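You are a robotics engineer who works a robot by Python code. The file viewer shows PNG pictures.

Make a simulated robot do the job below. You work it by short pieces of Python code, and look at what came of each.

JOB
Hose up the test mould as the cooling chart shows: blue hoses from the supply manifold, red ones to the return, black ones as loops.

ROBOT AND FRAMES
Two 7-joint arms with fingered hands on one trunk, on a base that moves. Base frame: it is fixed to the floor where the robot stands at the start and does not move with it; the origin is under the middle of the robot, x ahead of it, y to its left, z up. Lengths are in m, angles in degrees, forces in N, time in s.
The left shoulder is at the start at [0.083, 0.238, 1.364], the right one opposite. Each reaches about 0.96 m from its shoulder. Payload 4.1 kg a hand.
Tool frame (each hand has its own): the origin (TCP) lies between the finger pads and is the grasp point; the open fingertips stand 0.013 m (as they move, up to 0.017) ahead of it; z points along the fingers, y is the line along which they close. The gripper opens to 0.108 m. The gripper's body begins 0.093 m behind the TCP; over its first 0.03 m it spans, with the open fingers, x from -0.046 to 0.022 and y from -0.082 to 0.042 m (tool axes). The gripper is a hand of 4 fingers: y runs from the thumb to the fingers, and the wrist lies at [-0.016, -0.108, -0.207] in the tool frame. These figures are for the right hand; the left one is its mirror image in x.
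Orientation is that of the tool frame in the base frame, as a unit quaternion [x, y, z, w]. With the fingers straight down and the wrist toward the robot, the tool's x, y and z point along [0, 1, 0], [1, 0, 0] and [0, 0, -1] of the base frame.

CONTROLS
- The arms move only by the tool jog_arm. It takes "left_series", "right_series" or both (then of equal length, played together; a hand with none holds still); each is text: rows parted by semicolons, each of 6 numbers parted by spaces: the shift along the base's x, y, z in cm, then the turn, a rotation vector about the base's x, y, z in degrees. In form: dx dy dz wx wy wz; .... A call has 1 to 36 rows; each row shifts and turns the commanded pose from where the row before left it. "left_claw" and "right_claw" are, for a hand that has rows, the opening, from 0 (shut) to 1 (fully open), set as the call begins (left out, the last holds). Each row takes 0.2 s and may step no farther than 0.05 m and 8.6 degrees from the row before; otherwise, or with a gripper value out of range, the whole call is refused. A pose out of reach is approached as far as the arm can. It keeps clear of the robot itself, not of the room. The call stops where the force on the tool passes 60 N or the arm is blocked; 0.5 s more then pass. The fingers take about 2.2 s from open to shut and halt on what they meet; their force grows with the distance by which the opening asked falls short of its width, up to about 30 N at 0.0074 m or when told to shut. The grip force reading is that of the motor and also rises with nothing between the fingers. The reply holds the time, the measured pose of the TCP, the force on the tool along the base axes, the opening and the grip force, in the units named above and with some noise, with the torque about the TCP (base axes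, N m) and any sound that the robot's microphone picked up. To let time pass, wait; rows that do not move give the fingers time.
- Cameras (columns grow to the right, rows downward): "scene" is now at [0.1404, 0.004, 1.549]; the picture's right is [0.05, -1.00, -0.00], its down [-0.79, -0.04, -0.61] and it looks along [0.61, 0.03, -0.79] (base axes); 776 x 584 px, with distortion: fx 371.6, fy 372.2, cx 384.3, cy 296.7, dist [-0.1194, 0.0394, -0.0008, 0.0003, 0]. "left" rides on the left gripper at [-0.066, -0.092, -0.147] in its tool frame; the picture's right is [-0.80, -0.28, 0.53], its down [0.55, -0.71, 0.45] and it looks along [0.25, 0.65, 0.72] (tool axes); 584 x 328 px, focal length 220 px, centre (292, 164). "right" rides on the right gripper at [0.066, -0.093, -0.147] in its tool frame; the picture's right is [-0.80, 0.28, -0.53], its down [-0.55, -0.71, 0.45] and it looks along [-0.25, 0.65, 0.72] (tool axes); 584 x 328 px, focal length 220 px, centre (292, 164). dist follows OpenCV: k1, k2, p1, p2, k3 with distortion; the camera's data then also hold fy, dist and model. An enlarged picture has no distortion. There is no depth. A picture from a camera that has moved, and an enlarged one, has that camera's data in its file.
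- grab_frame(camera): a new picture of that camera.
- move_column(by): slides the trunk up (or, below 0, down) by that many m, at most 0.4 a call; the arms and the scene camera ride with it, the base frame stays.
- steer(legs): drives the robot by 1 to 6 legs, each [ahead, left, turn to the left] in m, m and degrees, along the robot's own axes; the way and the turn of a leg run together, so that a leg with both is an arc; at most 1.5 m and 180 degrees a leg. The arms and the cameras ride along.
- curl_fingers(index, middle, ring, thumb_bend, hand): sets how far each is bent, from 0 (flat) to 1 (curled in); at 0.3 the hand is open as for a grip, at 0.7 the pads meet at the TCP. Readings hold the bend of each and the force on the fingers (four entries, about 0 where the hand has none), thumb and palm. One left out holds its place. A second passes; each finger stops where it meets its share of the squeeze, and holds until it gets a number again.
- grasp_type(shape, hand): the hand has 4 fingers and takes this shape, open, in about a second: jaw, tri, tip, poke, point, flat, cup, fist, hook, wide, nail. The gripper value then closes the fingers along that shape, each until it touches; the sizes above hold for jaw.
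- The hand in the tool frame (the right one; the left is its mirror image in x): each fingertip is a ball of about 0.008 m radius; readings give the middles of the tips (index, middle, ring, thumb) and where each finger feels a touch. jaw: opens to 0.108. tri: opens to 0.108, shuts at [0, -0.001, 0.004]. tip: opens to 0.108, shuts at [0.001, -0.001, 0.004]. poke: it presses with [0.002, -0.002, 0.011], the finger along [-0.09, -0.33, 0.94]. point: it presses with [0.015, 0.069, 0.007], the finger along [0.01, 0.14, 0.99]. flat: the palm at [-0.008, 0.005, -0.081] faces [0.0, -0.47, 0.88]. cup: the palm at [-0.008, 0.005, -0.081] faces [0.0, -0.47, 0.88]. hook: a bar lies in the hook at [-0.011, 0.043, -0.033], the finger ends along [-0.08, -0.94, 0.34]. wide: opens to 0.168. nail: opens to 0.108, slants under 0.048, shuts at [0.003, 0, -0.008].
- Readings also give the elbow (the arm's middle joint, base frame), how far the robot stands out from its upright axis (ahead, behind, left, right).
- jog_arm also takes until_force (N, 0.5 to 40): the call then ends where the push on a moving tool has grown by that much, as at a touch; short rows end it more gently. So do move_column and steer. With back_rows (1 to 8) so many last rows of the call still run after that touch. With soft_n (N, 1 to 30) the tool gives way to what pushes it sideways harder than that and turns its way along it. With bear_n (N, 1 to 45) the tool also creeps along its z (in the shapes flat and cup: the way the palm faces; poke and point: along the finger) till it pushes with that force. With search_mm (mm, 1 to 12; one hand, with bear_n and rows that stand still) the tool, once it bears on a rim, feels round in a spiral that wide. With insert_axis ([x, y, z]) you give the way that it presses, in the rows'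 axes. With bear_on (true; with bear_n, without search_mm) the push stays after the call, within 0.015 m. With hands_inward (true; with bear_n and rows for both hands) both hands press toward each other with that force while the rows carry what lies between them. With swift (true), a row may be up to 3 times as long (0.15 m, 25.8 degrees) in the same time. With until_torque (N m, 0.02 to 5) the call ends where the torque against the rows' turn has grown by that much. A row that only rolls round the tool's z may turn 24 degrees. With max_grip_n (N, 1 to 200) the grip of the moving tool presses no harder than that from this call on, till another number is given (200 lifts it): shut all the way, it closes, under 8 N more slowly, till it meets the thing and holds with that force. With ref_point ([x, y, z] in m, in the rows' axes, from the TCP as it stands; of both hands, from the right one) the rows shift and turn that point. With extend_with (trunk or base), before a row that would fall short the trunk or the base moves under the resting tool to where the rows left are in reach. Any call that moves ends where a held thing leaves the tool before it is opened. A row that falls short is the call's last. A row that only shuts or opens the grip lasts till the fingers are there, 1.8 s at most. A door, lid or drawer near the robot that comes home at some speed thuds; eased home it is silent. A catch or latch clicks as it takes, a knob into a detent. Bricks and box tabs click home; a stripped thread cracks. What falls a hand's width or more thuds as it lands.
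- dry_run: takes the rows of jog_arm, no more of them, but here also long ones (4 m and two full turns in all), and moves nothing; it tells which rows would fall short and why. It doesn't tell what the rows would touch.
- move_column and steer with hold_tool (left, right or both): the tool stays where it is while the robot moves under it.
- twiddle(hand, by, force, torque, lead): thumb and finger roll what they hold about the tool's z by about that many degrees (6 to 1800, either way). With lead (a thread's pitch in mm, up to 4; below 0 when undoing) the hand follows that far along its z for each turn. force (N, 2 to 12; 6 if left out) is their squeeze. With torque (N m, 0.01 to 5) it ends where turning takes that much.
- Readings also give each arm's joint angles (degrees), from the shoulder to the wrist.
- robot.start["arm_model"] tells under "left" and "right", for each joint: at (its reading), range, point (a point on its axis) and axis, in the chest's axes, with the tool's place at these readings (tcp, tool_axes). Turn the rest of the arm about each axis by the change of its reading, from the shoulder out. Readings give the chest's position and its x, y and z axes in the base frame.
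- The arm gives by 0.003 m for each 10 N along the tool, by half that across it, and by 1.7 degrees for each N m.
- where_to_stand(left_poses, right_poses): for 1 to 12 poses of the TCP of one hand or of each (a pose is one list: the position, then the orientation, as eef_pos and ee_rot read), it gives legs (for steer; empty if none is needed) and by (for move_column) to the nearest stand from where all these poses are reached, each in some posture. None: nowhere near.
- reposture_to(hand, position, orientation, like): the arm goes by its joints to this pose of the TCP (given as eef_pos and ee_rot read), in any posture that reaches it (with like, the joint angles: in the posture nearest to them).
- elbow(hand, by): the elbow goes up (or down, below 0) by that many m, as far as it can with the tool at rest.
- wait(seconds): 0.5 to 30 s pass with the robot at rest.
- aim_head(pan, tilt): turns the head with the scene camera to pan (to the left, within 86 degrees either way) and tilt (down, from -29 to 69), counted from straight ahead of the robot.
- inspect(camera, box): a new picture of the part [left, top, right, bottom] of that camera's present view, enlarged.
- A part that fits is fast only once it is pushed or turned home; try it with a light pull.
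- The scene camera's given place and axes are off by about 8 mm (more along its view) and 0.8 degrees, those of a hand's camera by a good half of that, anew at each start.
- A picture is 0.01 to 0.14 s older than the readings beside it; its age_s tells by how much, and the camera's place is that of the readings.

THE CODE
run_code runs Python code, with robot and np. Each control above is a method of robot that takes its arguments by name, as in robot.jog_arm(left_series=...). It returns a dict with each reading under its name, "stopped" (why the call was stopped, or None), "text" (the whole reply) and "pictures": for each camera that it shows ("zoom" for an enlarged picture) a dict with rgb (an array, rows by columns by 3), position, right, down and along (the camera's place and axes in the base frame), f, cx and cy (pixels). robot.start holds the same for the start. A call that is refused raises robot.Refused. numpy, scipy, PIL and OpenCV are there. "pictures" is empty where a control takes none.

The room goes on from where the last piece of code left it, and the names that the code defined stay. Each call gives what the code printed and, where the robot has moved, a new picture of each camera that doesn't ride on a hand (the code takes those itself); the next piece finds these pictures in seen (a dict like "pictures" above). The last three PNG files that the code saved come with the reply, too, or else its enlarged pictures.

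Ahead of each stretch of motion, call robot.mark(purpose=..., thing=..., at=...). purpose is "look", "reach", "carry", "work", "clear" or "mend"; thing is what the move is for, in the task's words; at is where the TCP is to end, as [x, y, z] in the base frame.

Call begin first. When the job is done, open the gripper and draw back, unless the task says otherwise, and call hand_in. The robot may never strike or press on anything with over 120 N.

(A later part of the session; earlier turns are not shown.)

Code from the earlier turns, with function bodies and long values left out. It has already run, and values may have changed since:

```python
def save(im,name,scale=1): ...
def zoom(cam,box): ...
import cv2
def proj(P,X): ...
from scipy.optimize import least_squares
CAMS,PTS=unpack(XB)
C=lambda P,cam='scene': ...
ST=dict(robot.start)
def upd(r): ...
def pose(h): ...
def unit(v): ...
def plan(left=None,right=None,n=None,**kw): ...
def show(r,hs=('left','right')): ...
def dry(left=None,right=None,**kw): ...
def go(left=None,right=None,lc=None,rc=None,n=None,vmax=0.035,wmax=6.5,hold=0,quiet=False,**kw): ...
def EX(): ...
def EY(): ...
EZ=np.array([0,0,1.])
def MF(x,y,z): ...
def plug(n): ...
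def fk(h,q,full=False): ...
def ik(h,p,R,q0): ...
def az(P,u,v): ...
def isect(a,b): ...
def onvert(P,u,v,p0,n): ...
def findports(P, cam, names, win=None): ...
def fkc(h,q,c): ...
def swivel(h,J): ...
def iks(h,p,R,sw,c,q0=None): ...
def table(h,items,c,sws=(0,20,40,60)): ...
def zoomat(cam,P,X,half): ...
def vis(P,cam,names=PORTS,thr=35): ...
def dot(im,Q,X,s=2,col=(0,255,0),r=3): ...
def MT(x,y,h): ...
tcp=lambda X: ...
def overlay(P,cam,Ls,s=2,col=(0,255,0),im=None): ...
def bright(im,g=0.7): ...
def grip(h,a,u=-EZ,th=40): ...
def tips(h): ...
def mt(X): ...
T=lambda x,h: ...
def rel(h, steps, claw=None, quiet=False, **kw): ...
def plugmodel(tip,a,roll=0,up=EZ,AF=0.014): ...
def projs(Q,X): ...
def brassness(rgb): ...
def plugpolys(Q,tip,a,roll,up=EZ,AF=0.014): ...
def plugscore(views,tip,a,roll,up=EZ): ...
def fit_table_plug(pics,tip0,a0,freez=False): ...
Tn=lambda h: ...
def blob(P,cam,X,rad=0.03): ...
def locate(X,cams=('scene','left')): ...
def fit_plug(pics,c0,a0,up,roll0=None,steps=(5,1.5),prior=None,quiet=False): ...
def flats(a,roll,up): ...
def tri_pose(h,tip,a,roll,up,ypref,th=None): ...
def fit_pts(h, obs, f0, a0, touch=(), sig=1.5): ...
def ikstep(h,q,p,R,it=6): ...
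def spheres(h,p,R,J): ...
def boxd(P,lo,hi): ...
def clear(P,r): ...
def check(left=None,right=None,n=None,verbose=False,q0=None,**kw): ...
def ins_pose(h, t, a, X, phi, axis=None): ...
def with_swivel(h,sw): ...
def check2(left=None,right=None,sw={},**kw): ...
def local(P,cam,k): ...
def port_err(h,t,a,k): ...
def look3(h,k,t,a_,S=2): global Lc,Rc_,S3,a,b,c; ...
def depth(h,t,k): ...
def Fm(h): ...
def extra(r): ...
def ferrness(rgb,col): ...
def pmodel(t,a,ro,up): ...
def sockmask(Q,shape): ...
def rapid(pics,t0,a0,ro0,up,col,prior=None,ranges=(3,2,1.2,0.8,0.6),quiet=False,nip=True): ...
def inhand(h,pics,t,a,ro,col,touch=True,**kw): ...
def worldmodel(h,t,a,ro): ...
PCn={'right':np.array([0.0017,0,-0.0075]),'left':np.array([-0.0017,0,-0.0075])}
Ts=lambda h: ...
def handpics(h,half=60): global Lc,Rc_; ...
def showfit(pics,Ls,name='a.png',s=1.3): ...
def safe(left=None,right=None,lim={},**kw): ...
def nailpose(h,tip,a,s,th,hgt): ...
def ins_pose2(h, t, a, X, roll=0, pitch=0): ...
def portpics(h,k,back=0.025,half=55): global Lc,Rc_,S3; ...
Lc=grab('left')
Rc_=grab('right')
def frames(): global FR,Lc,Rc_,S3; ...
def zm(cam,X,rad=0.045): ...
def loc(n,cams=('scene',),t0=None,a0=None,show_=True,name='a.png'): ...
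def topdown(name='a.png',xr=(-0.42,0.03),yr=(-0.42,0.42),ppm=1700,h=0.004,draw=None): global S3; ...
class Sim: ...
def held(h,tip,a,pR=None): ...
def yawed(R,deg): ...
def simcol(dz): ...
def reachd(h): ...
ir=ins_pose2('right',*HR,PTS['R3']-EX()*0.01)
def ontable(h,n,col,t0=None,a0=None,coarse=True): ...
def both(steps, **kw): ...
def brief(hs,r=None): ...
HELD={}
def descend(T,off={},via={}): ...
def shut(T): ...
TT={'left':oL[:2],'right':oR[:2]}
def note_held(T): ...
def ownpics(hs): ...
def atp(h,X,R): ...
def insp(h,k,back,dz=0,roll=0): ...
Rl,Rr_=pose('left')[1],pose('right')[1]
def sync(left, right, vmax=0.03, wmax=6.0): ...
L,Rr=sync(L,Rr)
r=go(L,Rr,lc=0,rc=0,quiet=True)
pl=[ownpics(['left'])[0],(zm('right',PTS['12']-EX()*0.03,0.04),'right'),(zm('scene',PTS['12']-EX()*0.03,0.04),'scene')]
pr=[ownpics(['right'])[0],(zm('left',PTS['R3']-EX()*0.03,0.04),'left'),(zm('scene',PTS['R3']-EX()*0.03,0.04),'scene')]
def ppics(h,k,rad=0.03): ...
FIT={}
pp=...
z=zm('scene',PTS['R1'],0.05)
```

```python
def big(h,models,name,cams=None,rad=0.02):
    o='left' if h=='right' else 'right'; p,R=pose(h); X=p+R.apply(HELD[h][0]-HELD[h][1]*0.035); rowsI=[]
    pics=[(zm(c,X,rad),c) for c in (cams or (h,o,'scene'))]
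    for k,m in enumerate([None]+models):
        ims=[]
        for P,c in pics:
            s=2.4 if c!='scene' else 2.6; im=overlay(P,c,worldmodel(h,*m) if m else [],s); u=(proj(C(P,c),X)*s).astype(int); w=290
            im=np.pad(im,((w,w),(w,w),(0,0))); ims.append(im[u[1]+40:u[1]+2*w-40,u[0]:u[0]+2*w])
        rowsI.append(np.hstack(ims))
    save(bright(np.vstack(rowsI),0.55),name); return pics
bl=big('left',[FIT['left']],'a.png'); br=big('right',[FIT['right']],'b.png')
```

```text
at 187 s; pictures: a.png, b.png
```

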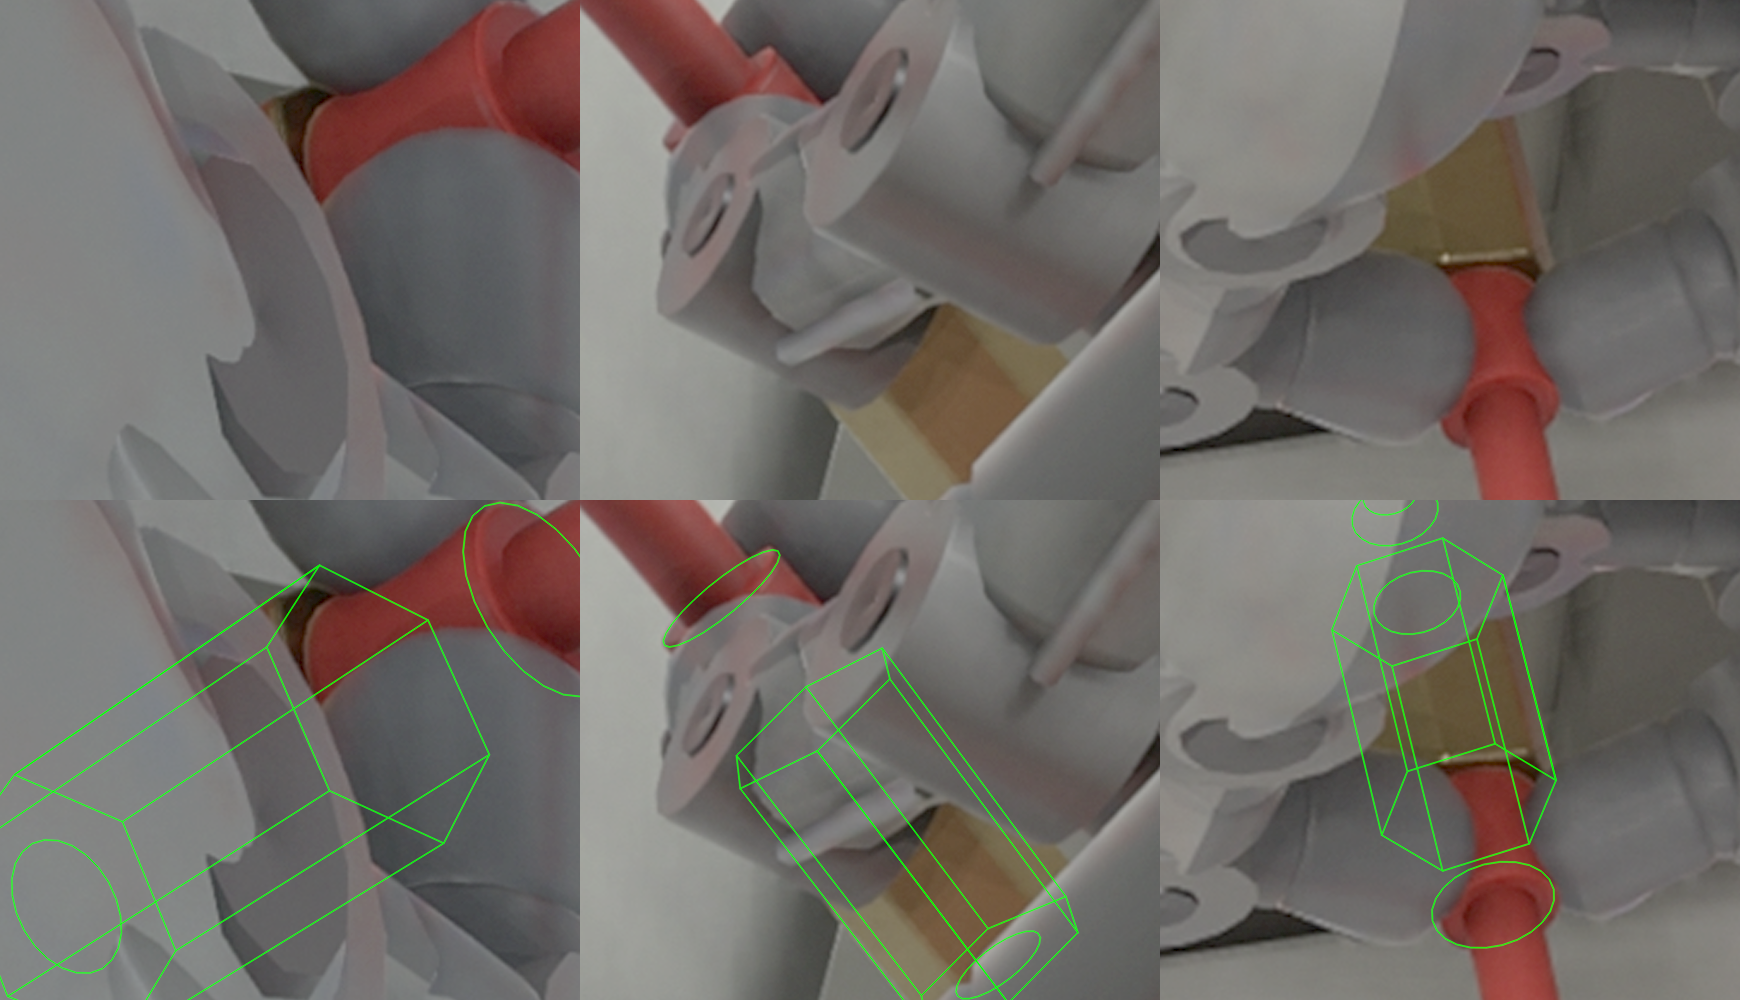

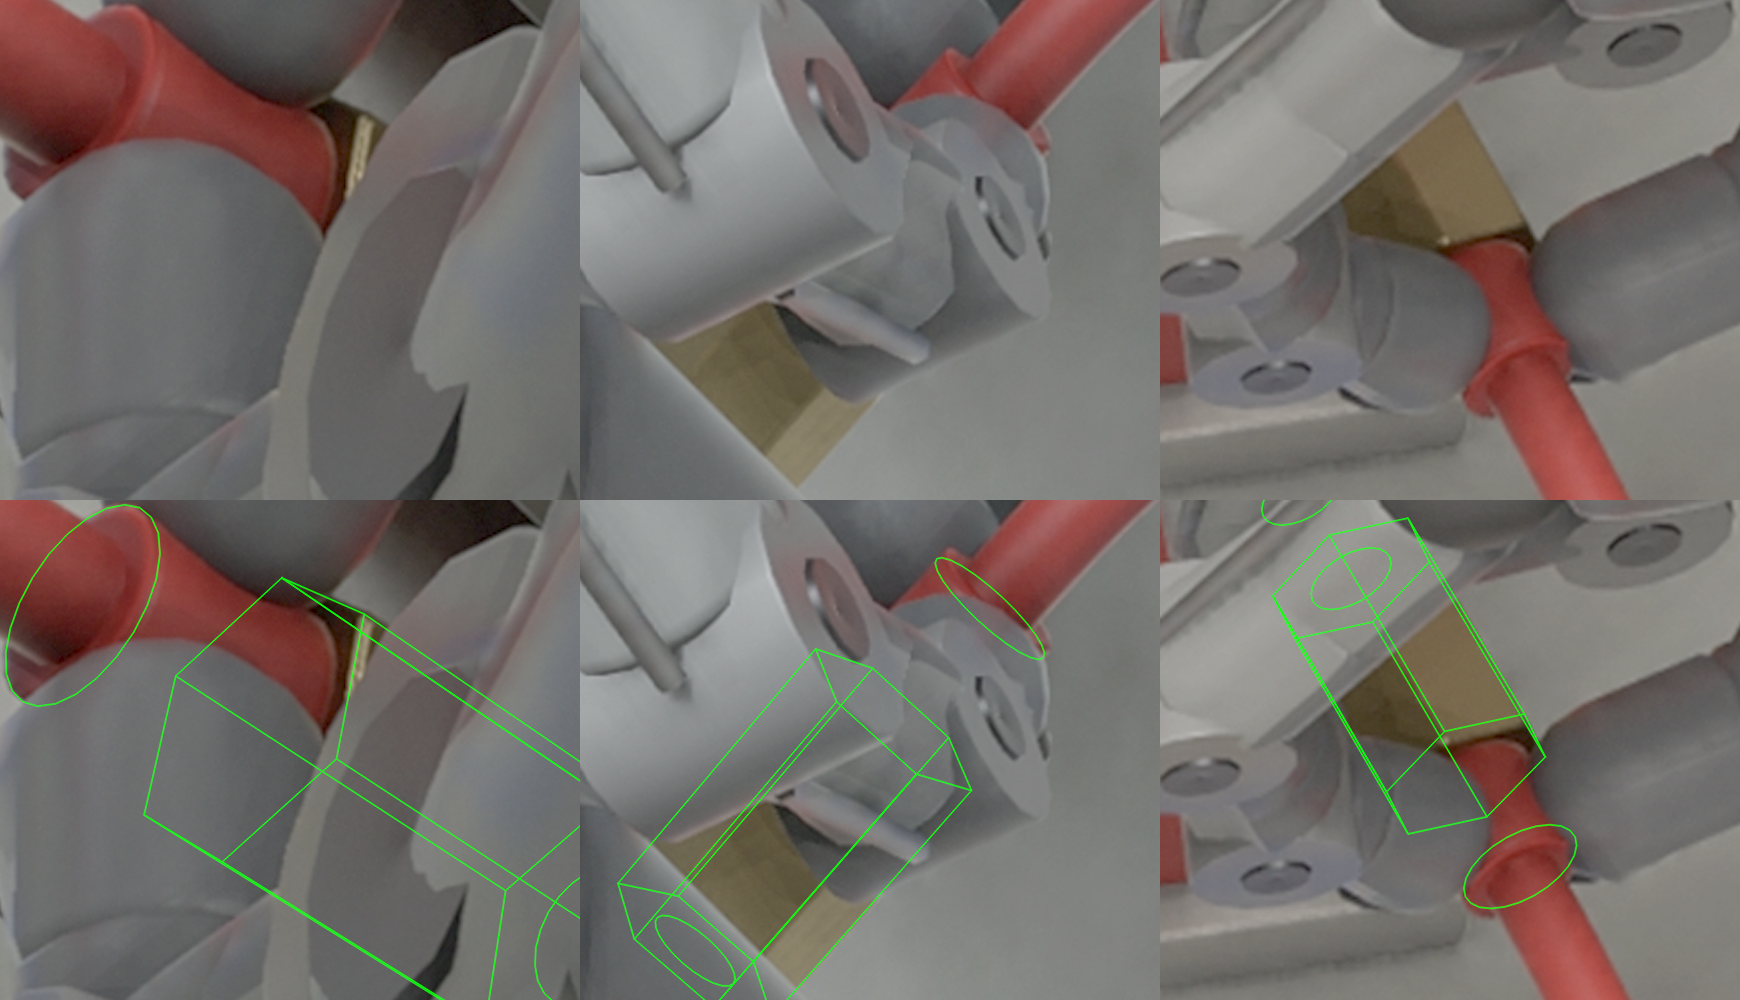

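```python
from scipy.ndimage import map_coordinates as mc
def rapid2(pics,t0,a0,ro0,up,col,prior=None,ranges=(3,2,1.2,0.8,0.6),quiet=False,sro=0.15,ssh=0.7,keep=None):
    V=[]
    for P,cam in pics:
        Q=C(P,cam); lab=cv2.GaussianBlur(cv2.cvtColor(bright(P['rgb'],0.6),cv2.COLOR_RGB2LAB).astype(np.float32),(0,0),1.1)*np.float32([0.6,1.5,1.5])
        gx=cv2.Sobel(lab,cv2.CV_32F,1,0)/8; gy=cv2.Sobel(lab,cv2.CV_32F,0,1)/8; bl=lambda I:cv2.GaussianBlur(I,(0,0),1.5)
        ang=0.5*np.arctan2(2*bl((gx*gy).sum(2)),bl((gx*gx-gy*gy).sum(2)))
        V.append((Q,lab,brassness(P['rgb']),ferrness(P['rgb'],col),sockmask(Q,lab.shape[:2]),cam,ang))
    a0=unit(a0);v0=unit(up-a0*(up@a0));w0=np.cross(a0,v0);c0=t0-a0*0.04
    def mk(x):
        a=unit(a0+0.03*(x[3]*v0+x[4]*w0)); return c0+x[:3]*1e-3+a*0.04,a,ro0+x[5]*0.1
    x=np.zeros(6+2*len(V))
    for rg in ranges:
        t,a,ro=mk(x); M=pmodel(t,a,ro,up); D=[]; ppms=[]
        for vi,(Q,lab,B,Ff,sm,cam,ang) in enumerate(V):
            ppm=Q['f']/((t-a*0.027-Q['position'])@Q['along'])/1000; ppms.append(ppm); uv={k:projs(Q,X)+x[6+2*vi:8+2*vi]*ppm for k,X in M.items()}
            hl={k:cv2.convexHull(u.astype(np.float32),returnPoints=False)[:,0] for k,u in uv.items()}
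            order=['f','b','n'] if (t-a*0.027-Q['position'])@a>0 else ['n','b','f']
            for oi,k in enumerate(order):
                idx=hl[k];cen=uv[k].mean(0); acc=0
                for i,j in zip(idx,np.roll(idx,-1)):
                    e=uv[k][j]-uv[k][i];L=np.linalg.norm(e)
                    if L<1e-6: continue
                    n=np.array([e[1],-e[0]])/L; n*=np.sign(n@(uv[k][i]-cen)); step=ppm*0.5
                    while acc<L:
                        s=acc/L; acc+=step; p=uv[k][i]+e*s
                        if not(3<p[0]<lab.shape[1]-3 and 3<p[1]<lab.shape[0]-3): continue
                        if k=='f' and ((i<24)*(1-s)+(j<24)*s)>0.2: continue   # only the ferrule's rear rim
                        if any(cv2.pointPolygonTest(uv[o][hl[o]].astype(np.float32),(float(p[0]),float(p[1])),True)>-0.3*ppm for o in order[:oi]): continue
                        d=np.arange(-(rg+0.7)*ppm,(rg+0.7)*ppm+.01,0.5); co=[p[1]+n[1]*d,p[0]+n[0]*d]
                        pr=np.stack([mc(lab[...,c_],co,order=1,mode='nearest') for c_ in range(3)],1)
                        g=np.linalg.norm(np.gradient(pr,axis=0),axis=1); sh=max(3,int(0.55*ppm*2))
                        an=mc(ang,co,order=0,mode='nearest'); ok=np.abs(np.cos(an)*n[0]+np.sin(an)*n[1])>np.cos(np.radians(25 if k=='f' else 13))
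                        cl=mc(B,co,order=1,mode='nearest'); inn=np.roll(cl,sh); out=np.roll(cl,-sh)
                        if k=='b': wt=(inn>-0.3)*((out<inn-0.3)|(sm[int(p[1]),int(p[0])]>0))*1.0
                        elif k=='f':
                            if Ff is not None: cf=mc(Ff,co,order=1,mode='nearest'); wt=(np.roll(cf,sh)>0)*(np.roll(cf,-sh)<0)*1.0
                            else: wt=(inn<0)*(np.roll(pr[:,0],sh)<0.6*135)*(np.roll(pr[:,0],-sh)>np.roll(pr[:,0],sh)+4)*1.0
                        else: wt=np.ones(len(d))*(rg<1.3)*(cam in (keep or ()))
                        sc=np.minimum(g,5)*wt*ok*np.exp(-0.5*(d/(rg*ppm))**2)*(np.abs(d)<rg*ppm); sc=sc*(g>=np.roll(g,1))*(g>=np.roll(g,-1))
                        m=sc.argmax()
                        if sc[m]>0.4: D.append((vi,k,i,j,s,n,p+n*d[m],ppm,0.6 if k=='n' else 1.0))
                    acc-=L
        def f(x):
            M=pmodel(*mk(x),up); U={(vi,k):projs(V[vi][0],M[k])+x[6+2*vi:8+2*vi]*ppms[vi] for vi in range(len(V)) for k in M}
            r=np.array([(q-(U[vi,k][i]*(1-s)+U[vi,k][j]*s))@n/ppm*w for vi,k,i,j,s,n,q,ppm,w in D])
            sg=max(rg*0.3,0.15); r=np.sign(r)*np.sqrt(np.log1p((r/sg)**2))*0.5
            return np.r_[r,x[:3]/3,x[3:5]/4,x[5]*0.1/sro,x[6:]/ssh,prior(*mk(x)) if prior else []]
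        s=least_squares(f,x,max_nfev=12); x=s.x
    t,a,ro=mk(x); cov=np.linalg.inv(s.jac.T@s.jac); sd=np.sqrt(np.diag(cov))
    global EDG; EDG=[[d[6] for d in D if d[0]==vi] for vi in range(len(V))]
    if not quiet: print('  edges',[(V[vi][5],)+tuple(sum(1 for d in D if d[0]==vi and d[1]==k) for k in 'bfn') for vi in range(len(V))],'moved',x[:6].round(1),'shifts',x[6:].round(1),'sd mm',sd[:3].round(1),'deg',(sd[3:5]*1.72).round(1))
    return t,a,ro
def inhand2(h,pics,t,a,ro,col,**kw):
    p,R=pose(h); up=R.apply([0,1,0]); T=np.array(ST[h+'_fingertips']); mid=p+R.apply((T[0]+T[3])/2)
    pr=lambda t_,a_,r_:[((mid-t_)-a_*((mid-t_)@a_))@up/0.001]
    tw,aw,ro=rapid2(pics,p+R.apply(t),R.apply(a),ro,up,col,prior=pr,**kw)
    t,a=R.inv().apply(tw-p),R.inv().apply(aw); print(h,'tip',t.round(4),'theta %.1f yaw %.1f roll %.1f'%(np.degrees(np.arctan2(a[2],abs(a[0]))),np.degrees(np.arcsin(a[1])),np.degrees(ro)))
    return [t,a,ro]
def showedges(h,pics,m,name,w=270):
    p,R=pose(h); X=p+R.apply(m[0]-m[1]*0.028); ims=[]
    for (P,c),E in zip(pics,EDG):
        Q=C(P,c); s=w/(0.036*Q['f']/((X-Q['position'])@Q['along'])); im=overlay(P,c,worldmodel(h,*m),s)
        for q in E: cv2.circle(im,tuple(((q+0.5)*s).astype(int)),2,(255,255,0),-1)
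        u=(proj(Q,X)*s).astype(int); im=np.pad(im,((2*w,2*w),(2*w,2*w),(0,0))); ims.append(im[u[1]+w:u[1]+3*w,u[0]+w:u[0]+3*w])
    save(bright(np.hstack(ims),0.6),name)
for h,k,nm in (('left','12','a.png'),('right','R3','b.png')):
    pp=ppics(h,k)
    for st in (FIT[h][:2],HELD[h][:2]):
        m=inhand2(h,pp,*st,np.pi/2,'R'); port_err(h,*m[:2],k)
    FIT[h+'2']=m; showedges(h,pp,m,nm)
```

```text
edges [('left', 6, 15, 0), ('right', 22, 9, 0), ('scene', 26, 19, 0)] moved [-0.2 -0.3  0.2 -0.2 -0.9 -0.4] shifts [-0.   0.2  0.1 -0.1  0.2  0.2] sd mm [0.5 0.4 0.6] deg [0.4 0.4]
left tip [0.0428 0.0044 0.0047] theta 11.0 yaw 6.6 roll 87.9
tip rel port (mm) [-12.3  -5.9   0.3] axis yaw,pitch [-5.  4.]
  edges [('left', 6, 15, 0), ('right', 22, 7, 0), ('scene', 26, 19, 0)] moved [-0.3 -0.6 -1.9  3.  -2.4 -0.3] shifts [-0.   0.3  0.  -0.   0.1  0.2] sd mm [0.5 0.4 0.6] deg [0.4 0.4]
left tip [0.0428 0.0044 0.0046] theta 11.0 yaw 6.6 roll 88.2
tip rel port (mm) [-12.4  -5.8   0.4] axis yaw,pitch [-5.  4.]
  edges [('right', 5, 11, 0), ('left', 17, 12, 0), ('scene', 29, 9, 0)] moved [-0.6 -0.  -0.1 -0.3 -0.   0.1] shifts [ 0.3  0.3  0.1 -0.1  0.   0.3] sd mm [0.5 0.5 0.5] deg [0.9 0.7]
right tip [-0.0443  0.0029  0.0029] theta 9.7 yaw 5.1 roll 90.4
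tip rel port (mm) [-11.8   3.5   3.5] axis yaw,pitch [3.9 5.1]
  edges [('right', 5, 10, 0), ('left', 17, 10, 0), ('scene', 31, 11, 0)] moved [ 0.9 -0.   0.   2.1  2.8  0.2] shifts [ 0.3  0.3  0.1 -0.1  0.   0.2] sd mm [0.5 0.5 0.5] deg [0.8 0.7]
right tip [-0.0442  0.0027  0.003 ] theta 9.9 yaw 4.9 roll 91.2
tip rel port (mm) [-11.9   3.3   3.3] axis yaw,pitch [3.6 4.9]
at 187 s; pictures: a.png, b.png
```

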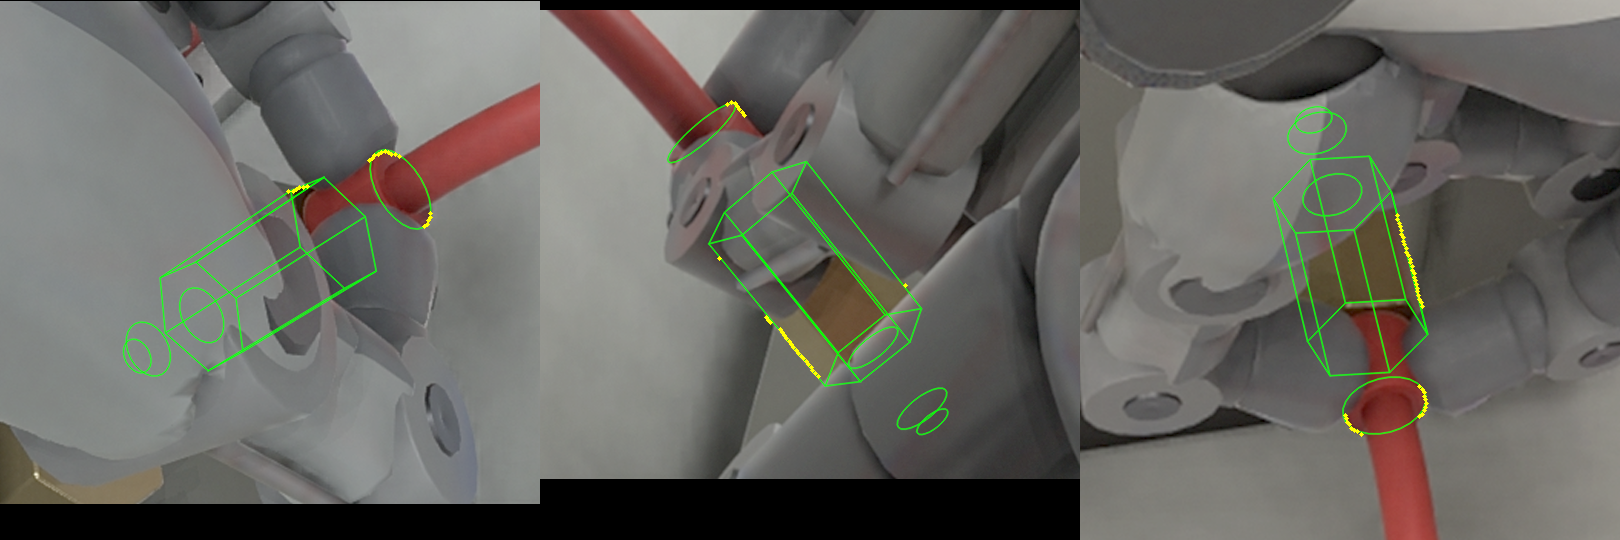

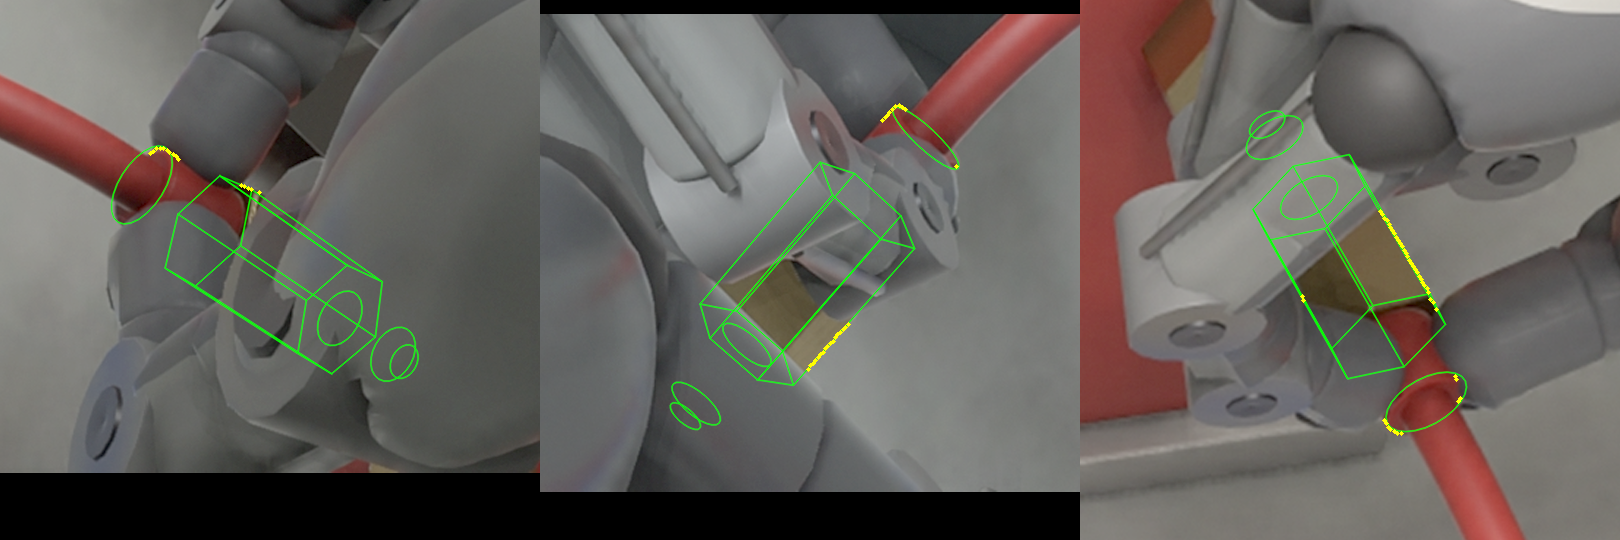

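```python
for h in TT: HELD[h]=FIT[h+'2']
KK={'left':'12','right':'R3'}
def insp(h,k,back,dz=0,roll=0,pitch=0,dy=0): return ins_pose2(h,HELD[h][0],HELD[h][1],PTS[k]-EX()*back+EZ*dz+EY()*dy,roll=roll,pitch=pitch)
robot.mark(purpose='work',thing='red hose plugs into port 12 and R3',at=[float(v) for v in insp('right','R3',-0.014)[0]])
L=[(*insp('left','12',0.006,pitch=1.5),0.004)];Rr=[(*insp('right','R3',0.006,pitch=1.5),0.004)]
safe(L,Rr)
r=go(L,Rr,lc=0,rc=0,quiet=True,wmax=2.5); brief(TT,r)
frames()
for h,nm in (('left','a.png'),('right','b.png')):
    port_err(h,*HELD[h][:2],KK[h]); pp=ppics(h,KK[h]); m=inhand2(h,pp,*HELD[h],'R'); port_err(h,*m[:2],KK[h]); FIT[h]=m; showedges(h,pp,m,nm)
```

```text
3 rows; near: {'l mould': (16, 2, 10), 'r manif': (14, 2, 10), 'r shelf': (47, 0, 22), 'arms': (35, 0, [2, 2])} ik err {'left': np.float64(0.1), 'right': np.float64(0.1)} joint margin {'left': (25, np.int64(2)), 'right': (26, np.int64(6))} TCP gap max 0.143
   left end q [ 68.   2. -62.  57.  62. -50. -22.] elbow [0.425 0.337 1.171]
   right end q [ 41.  37. -10.  70.  75. -89. -79.] elbow [ 0.338 -0.241  1.11 ]
  left pinch [ -51.3 -103.6   80.3] h i/t 79.8 80.7 F [0.2 0.2 0.2] w 0.0017 ff [10.7, 0.0, 0.0, 0.0, 10.7, 0.0]
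  right pinch [ -54.2 -249.2   81.3] h i/t 80.7 82.0 F [ 0.2 -0.4  0. ] w 0.0014 ff [11.1, 0.0, 0.0, 0.0, 11.1, 0.1]
  t 188.7 None []
tip rel port (mm) [-3.9  1.5 -0.9] axis yaw,pitch [-0.3  1.9]
  edges [('left', 5, 15, 0), ('right', 36, 12, 0), ('scene', 23, 16, 0)] moved [-0.1 -0.9 -0.4  0.2 -0.  -0.1] shifts [-0.2 -0.1  0.1 -0.   0.3  0.3] sd mm [0.5 0.4 0.5] deg [0.3 0.3]
left tip [0.0424 0.0056 0.0049] theta 10.9 yaw 7.0 roll 87.9
tip rel port (mm) [-4.   0.2 -1.4] axis yaw,pitch [-0.7  2. ]
tip rel port (mm) [-6.   0.4  0.7] axis yaw,pitch [0.  1.5]
  edges [('right', 6, 11, 0), ('left', 28, 15, 0), ('scene', 44, 13, 0)] moved [ 1.  -0.3 -2.1 -0.3 -0.2 -0.1] shifts [ 0.3  0.4 -0.  -0.5 -0.3  0.5] sd mm [0.5 0.4 0.5] deg [0.5 0.6]
right tip [-0.0447  0.0021  0.0055] theta 10.2 yaw 4.3 roll 90.8
tip rel port (mm) [-5.  -0.3 -1.6] axis yaw,pitch [-0.5  1.2]
at 189 s; pictures: scene, a.png, b.png
```

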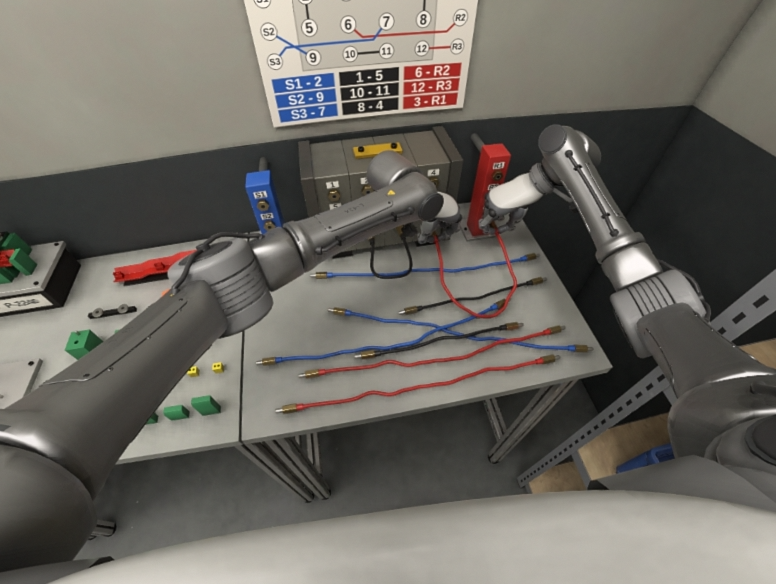

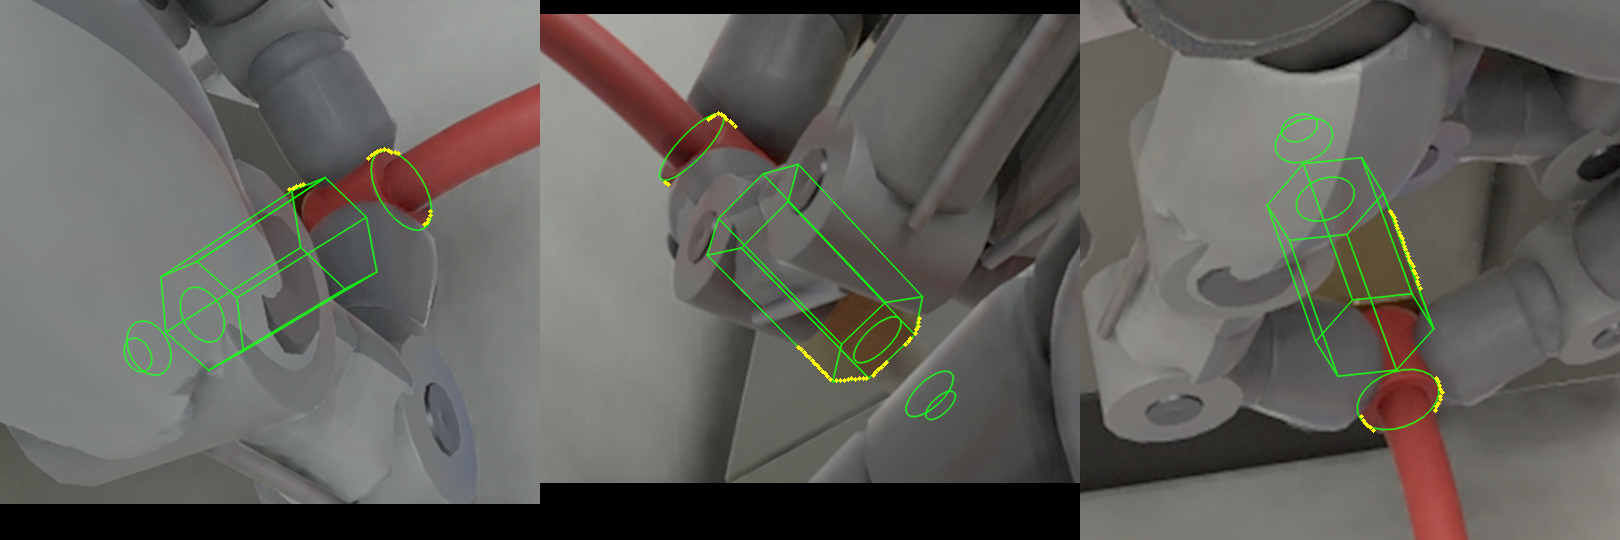

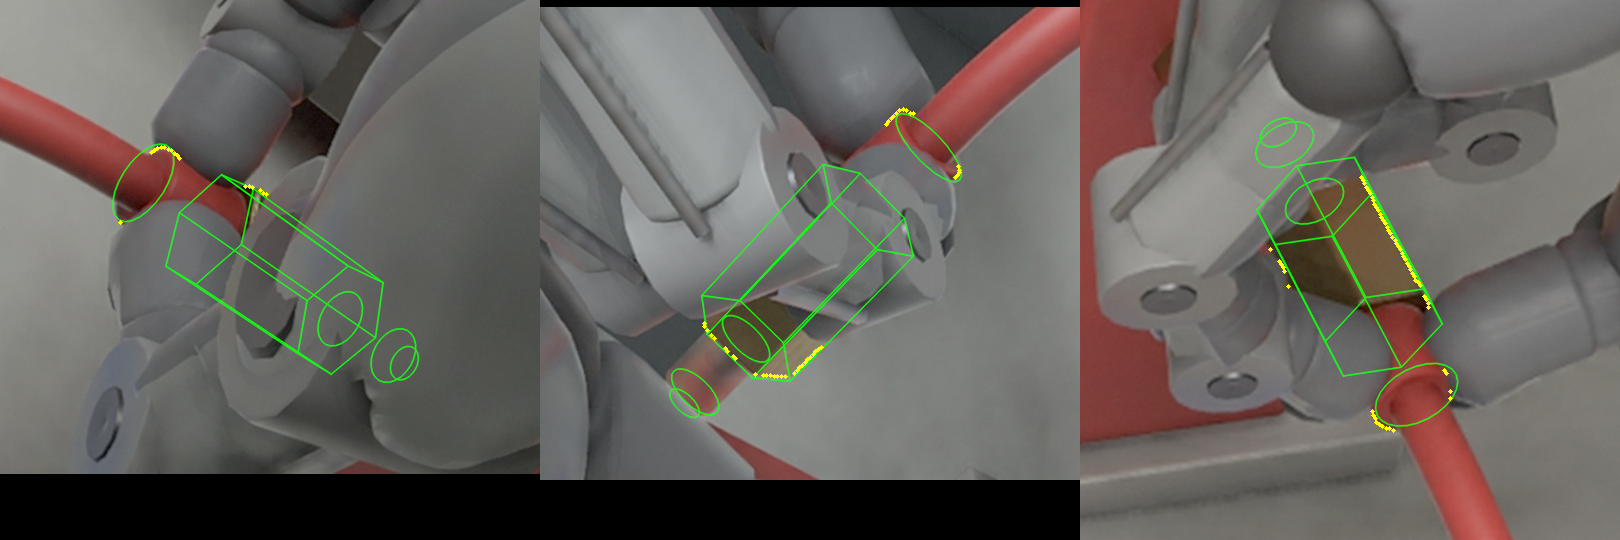

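```python
for h in TT: HELD[h]=FIT[h]
def st_(hs,r=None):
    for h in hs: print(' ',h,'tip',depth(h,HELD[h][0],KK[h]).round(1),'F',Fm(h).round(1),'T',ST[h+'_wrist_torque'],'w',ST[h+'_gripper_width'],'ff',ST[h+'_finger forces'])
    if r: print('  t',r['time'],(r['stopped'] or '')[:40],[e for e in extra(r) if not e.startswith('stopped')])
r=both({'left':[(1,0,1.2)]+[(2.4,0,0)]*5,'right':[(2,0,1.0)]+[(2.4,0,0)]*5},left_claw=0,right_claw=0,max_grip_n=40,until_force=4); st_(TT,r)
frames()
for h,nm in (('left','a.png'),('right','b.png')):
    pp=ppics(h,KK[h]); m=inhand2(h,pp,*HELD[h],'R'); port_err(h,*m[:2],KK[h]); FIT[h]=m; showedges(h,pp,m,nm)
```

```text
left tip [ 4.8 -1.7  1.4] F [ 0.3 -1.8 -0.7] T [0.03, -0.01, -0.02] w 0.0008 ff [21.5, 0.0, 0.0, 0.0, 19.7, 0.1]
  right tip [ 6.  -2.1 -1.6] F [-0.5  0.   0. ] T [-0.01, 0.0, 0.0] w 0.0021 ff [11.5, 0.1, 0.0, 0.1, 11.8, 0.1]
  t 190.5 stopped in row 6 (left hand): the force  []
  edges [('left', 5, 14, 0), ('right', 32, 4, 0), ('scene', 21, 14, 0)] moved [ 0.4  1.8 -1.6  0.5 -0.3 -0.3] shifts [-0.3  0.2 -0.2 -0.3 -0.1  0.2] sd mm [0.5 0.4 0.6] deg [0.4 0.4]
left tip [0.0427 0.0044 0.0063] theta 10.4 yaw 7.8 roll 86.2
tip rel port (mm) [ 5.2 -0.5  0.1] axis yaw,pitch [-1.   2.3]
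  edges [('right', 0, 3, 0), ('left', 3, 0, 0), ('scene', 1, 0, 0)] moved [ 2.6  0.7 -0.3 -0.   0.1 -0.1] shifts [ 0.   0.1 -0.2  0.2  0.2  0.1] sd mm [1.  0.7 1.1] deg [3.6 3. ]
right tip [-0.0472  0.0029  0.0062] theta 10.0 yaw 4.2 roll 90.0
tip rel port (mm) [ 8.7 -1.6 -1.8] axis yaw,pitch [-0.6  1.2]
at 191 s; pictures: scene, a.png, b.png
```

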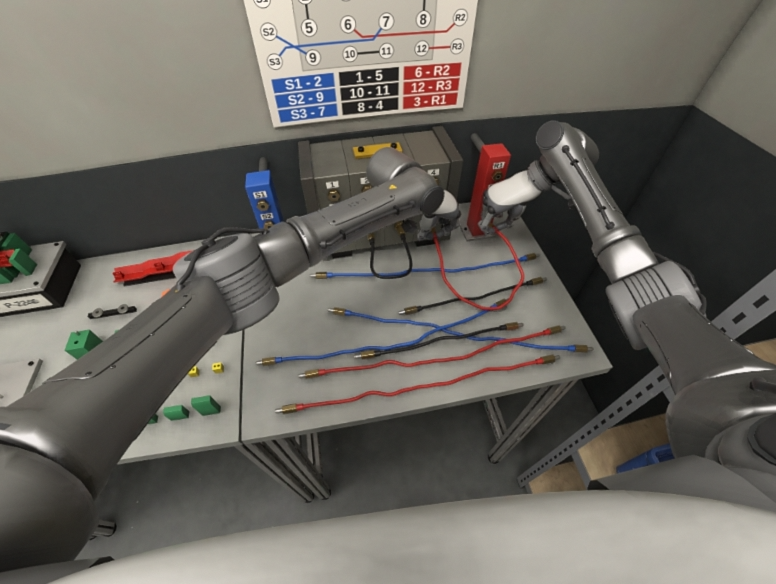

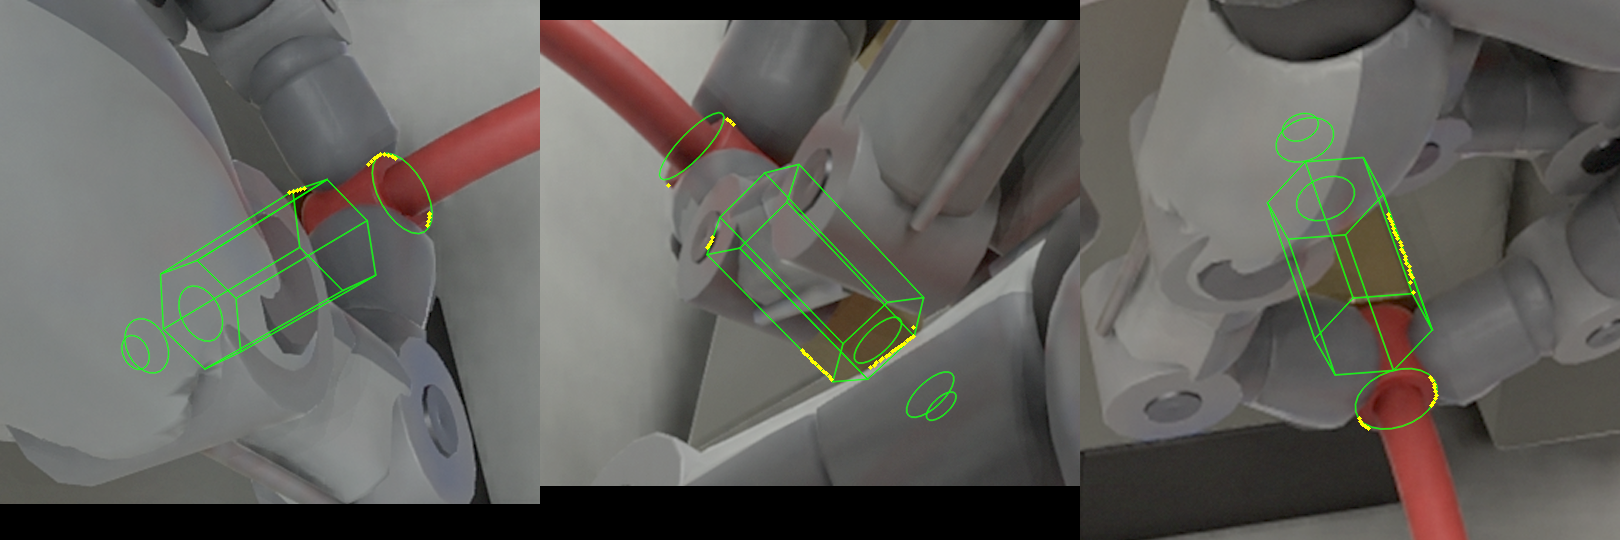

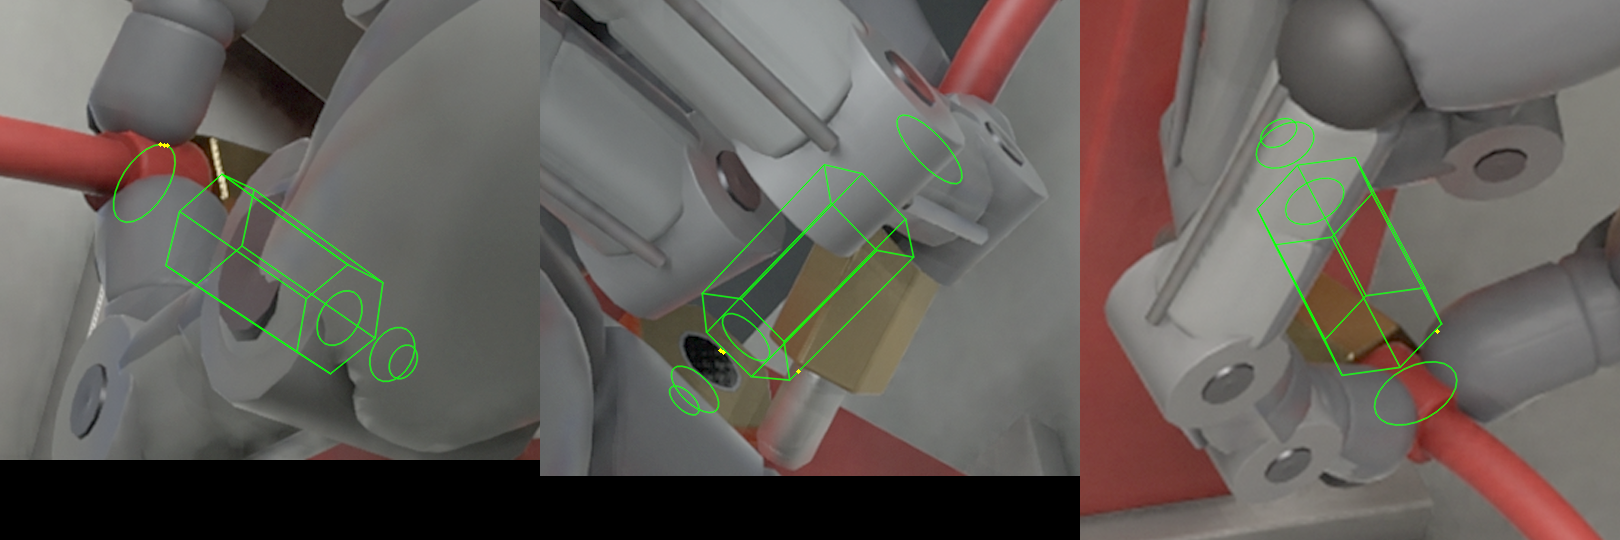

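```python
HELD['left']=FIT['left']
robot.mark(purpose='work',thing='red hose plug into port 12',at=[float(v) for v in insp('left','12',-0.014)[0]])
def press(h,first=3,maxn=9,lim=24):
    snap=False; r=rel(h,[(3,0,0)]*first,claw=0,quiet=True,until_force=14); st_([h],r); snap='snap' in r['text']
    for i in range(maxn):
        if snap or -Fm(h)[0]>lim or min(ST[h+'_finger forces'][0],ST[h+'_finger forces'][4])<3: break
        r=rel(h,[(3,0,0)],claw=0,quiet=True); st_([h],r); snap='snap' in r['text']
    return snap
print(press('left'))
frames(); pp=ppics('left','12'); m=inhand2('left',pp,*HELD['left'],'R'); port_err('left',*m[:2],'12'); showedges('left',pp,m,'a.png')
```

```text
left tip [ 9.5  0.1 -1.2] F [-10.3   1.2  -1.5] T [0.0, 0.01, 0.01] w 0.0013 ff [28.4, 0.0, 0.0, 0.1, 28.7, 0.1]
  t 191.6  []
  left tip [ 9.8 -1.3 -1.8] F [-16.7   1.6  -2. ] T [-0.02, -0.02, 0.11] w 0.0011 ff [27.7, 0.0, 0.0, 0.1, 35.2, 0.0]
  t 192.3  []
  left tip [15.2 -0.9 -2.3] F [-15.4   1.8  -0.5] T [-0.01, 0.03, 0.03] w 0.0019 ff [28.4, 0.1, 0.1, 0.1, 36.7, 0.1]
  t 193.0  ['heard: snap']
True
  edges [('left', 1, 14, 0), ('right', 1, 14, 0), ('scene', 26, 20, 0)] moved [ 0.4 -0.4  1.8 -1.6 -0.3 -0.4] shifts [-0.4  0.2 -0.1 -0.2  0.2  0.2] sd mm [0.5 0.4 0.6] deg [0.8 1.6]
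left tip [0.0436 0.003  0.0043] theta 9.9 yaw 5.0 roll 84.0
tip rel port (mm) [15.6  0.6 -0.2] axis yaw,pitch [1.6 2.6]
at 193 s; pictures: scene, a.png
```

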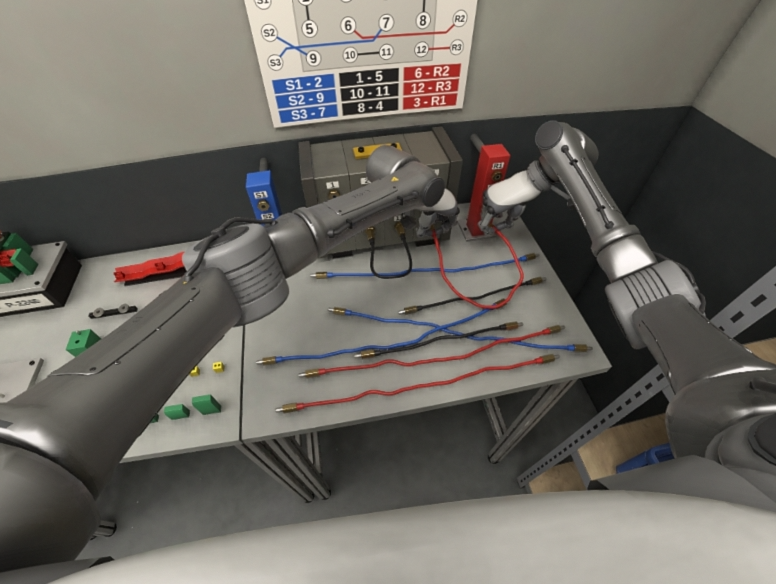

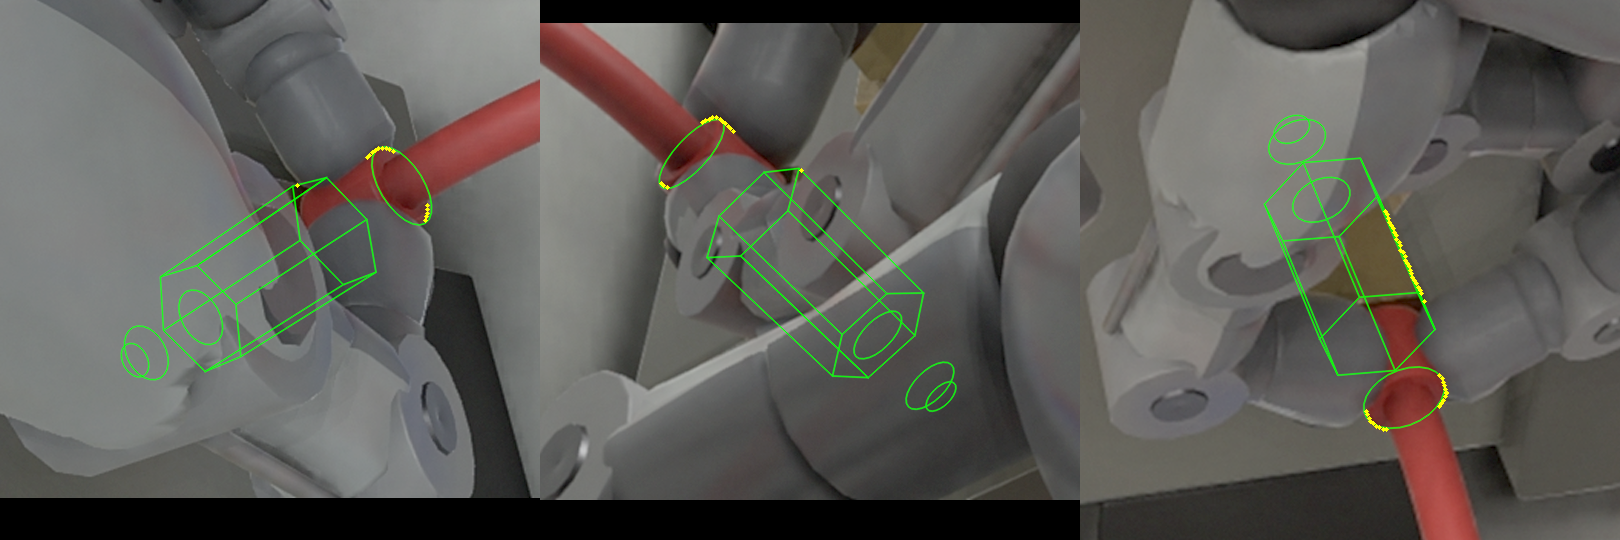

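```python
def pullcheck(h):
    F=-Fm(h)[0]; d=min(F/2.2+2.0,11); r=rel(h,[(-d/3,0,0)]*3,claw=0,quiet=True); st_([h],r)
    for i in range(4):
        if Fm(h)[0]>4 or depth(h,HELD[h][0],KK[h])[0]<9: break
        r=rel(h,[(-2,0,0)],claw=0,quiet=True); st_([h],r)
    return Fm(h)[0]>4
print(pullcheck('left')); st_(['right']); print(ST['right_fingertips'])
frames()
p,R=pose('right'); X=p+R.apply(HELD['right'][0]-HELD['right'][1]*0.03)
pp=[ownpics(['right'])[0],(zm('left',X,0.032),'left'),(zm('scene',X,0.032),'scene')]
save(bright(pp[0][0]['rgb'],0.6),'a.png',2);save(bright(pp[1][0]['rgb'],0.6),'b.png',2);save(bright(pp[2][0]['rgb'],0.6),'c.png',1.5)
```

```text
left tip [14.4  0.6 -0.3] F [ 6.2 -1.7 -1.7] T [0.01, 0.02, -0.03] w 0.0007 ff [29.5, 0.0, 0.0, 0.0, 26.4, 0.1]
  t 194.1  []
True
  right tip [ 7.  -1.7 -2.5] F [ 0.6  0.6 -0.4] T [-0.01, -0.01, -0.02] w 0.0021 ff [11.5, 0.0, 0.0, 0.0, 11.9, 0.0]
[[0.0086, 0.0084, -0.0068], [-0.0081, -0.0015, -0.0635], [-0.0271, -0.005, -0.0709], [0.002, -0.0104, -0.0086]]
at 194 s; pictures: scene, a.png, b.png, c.png
```

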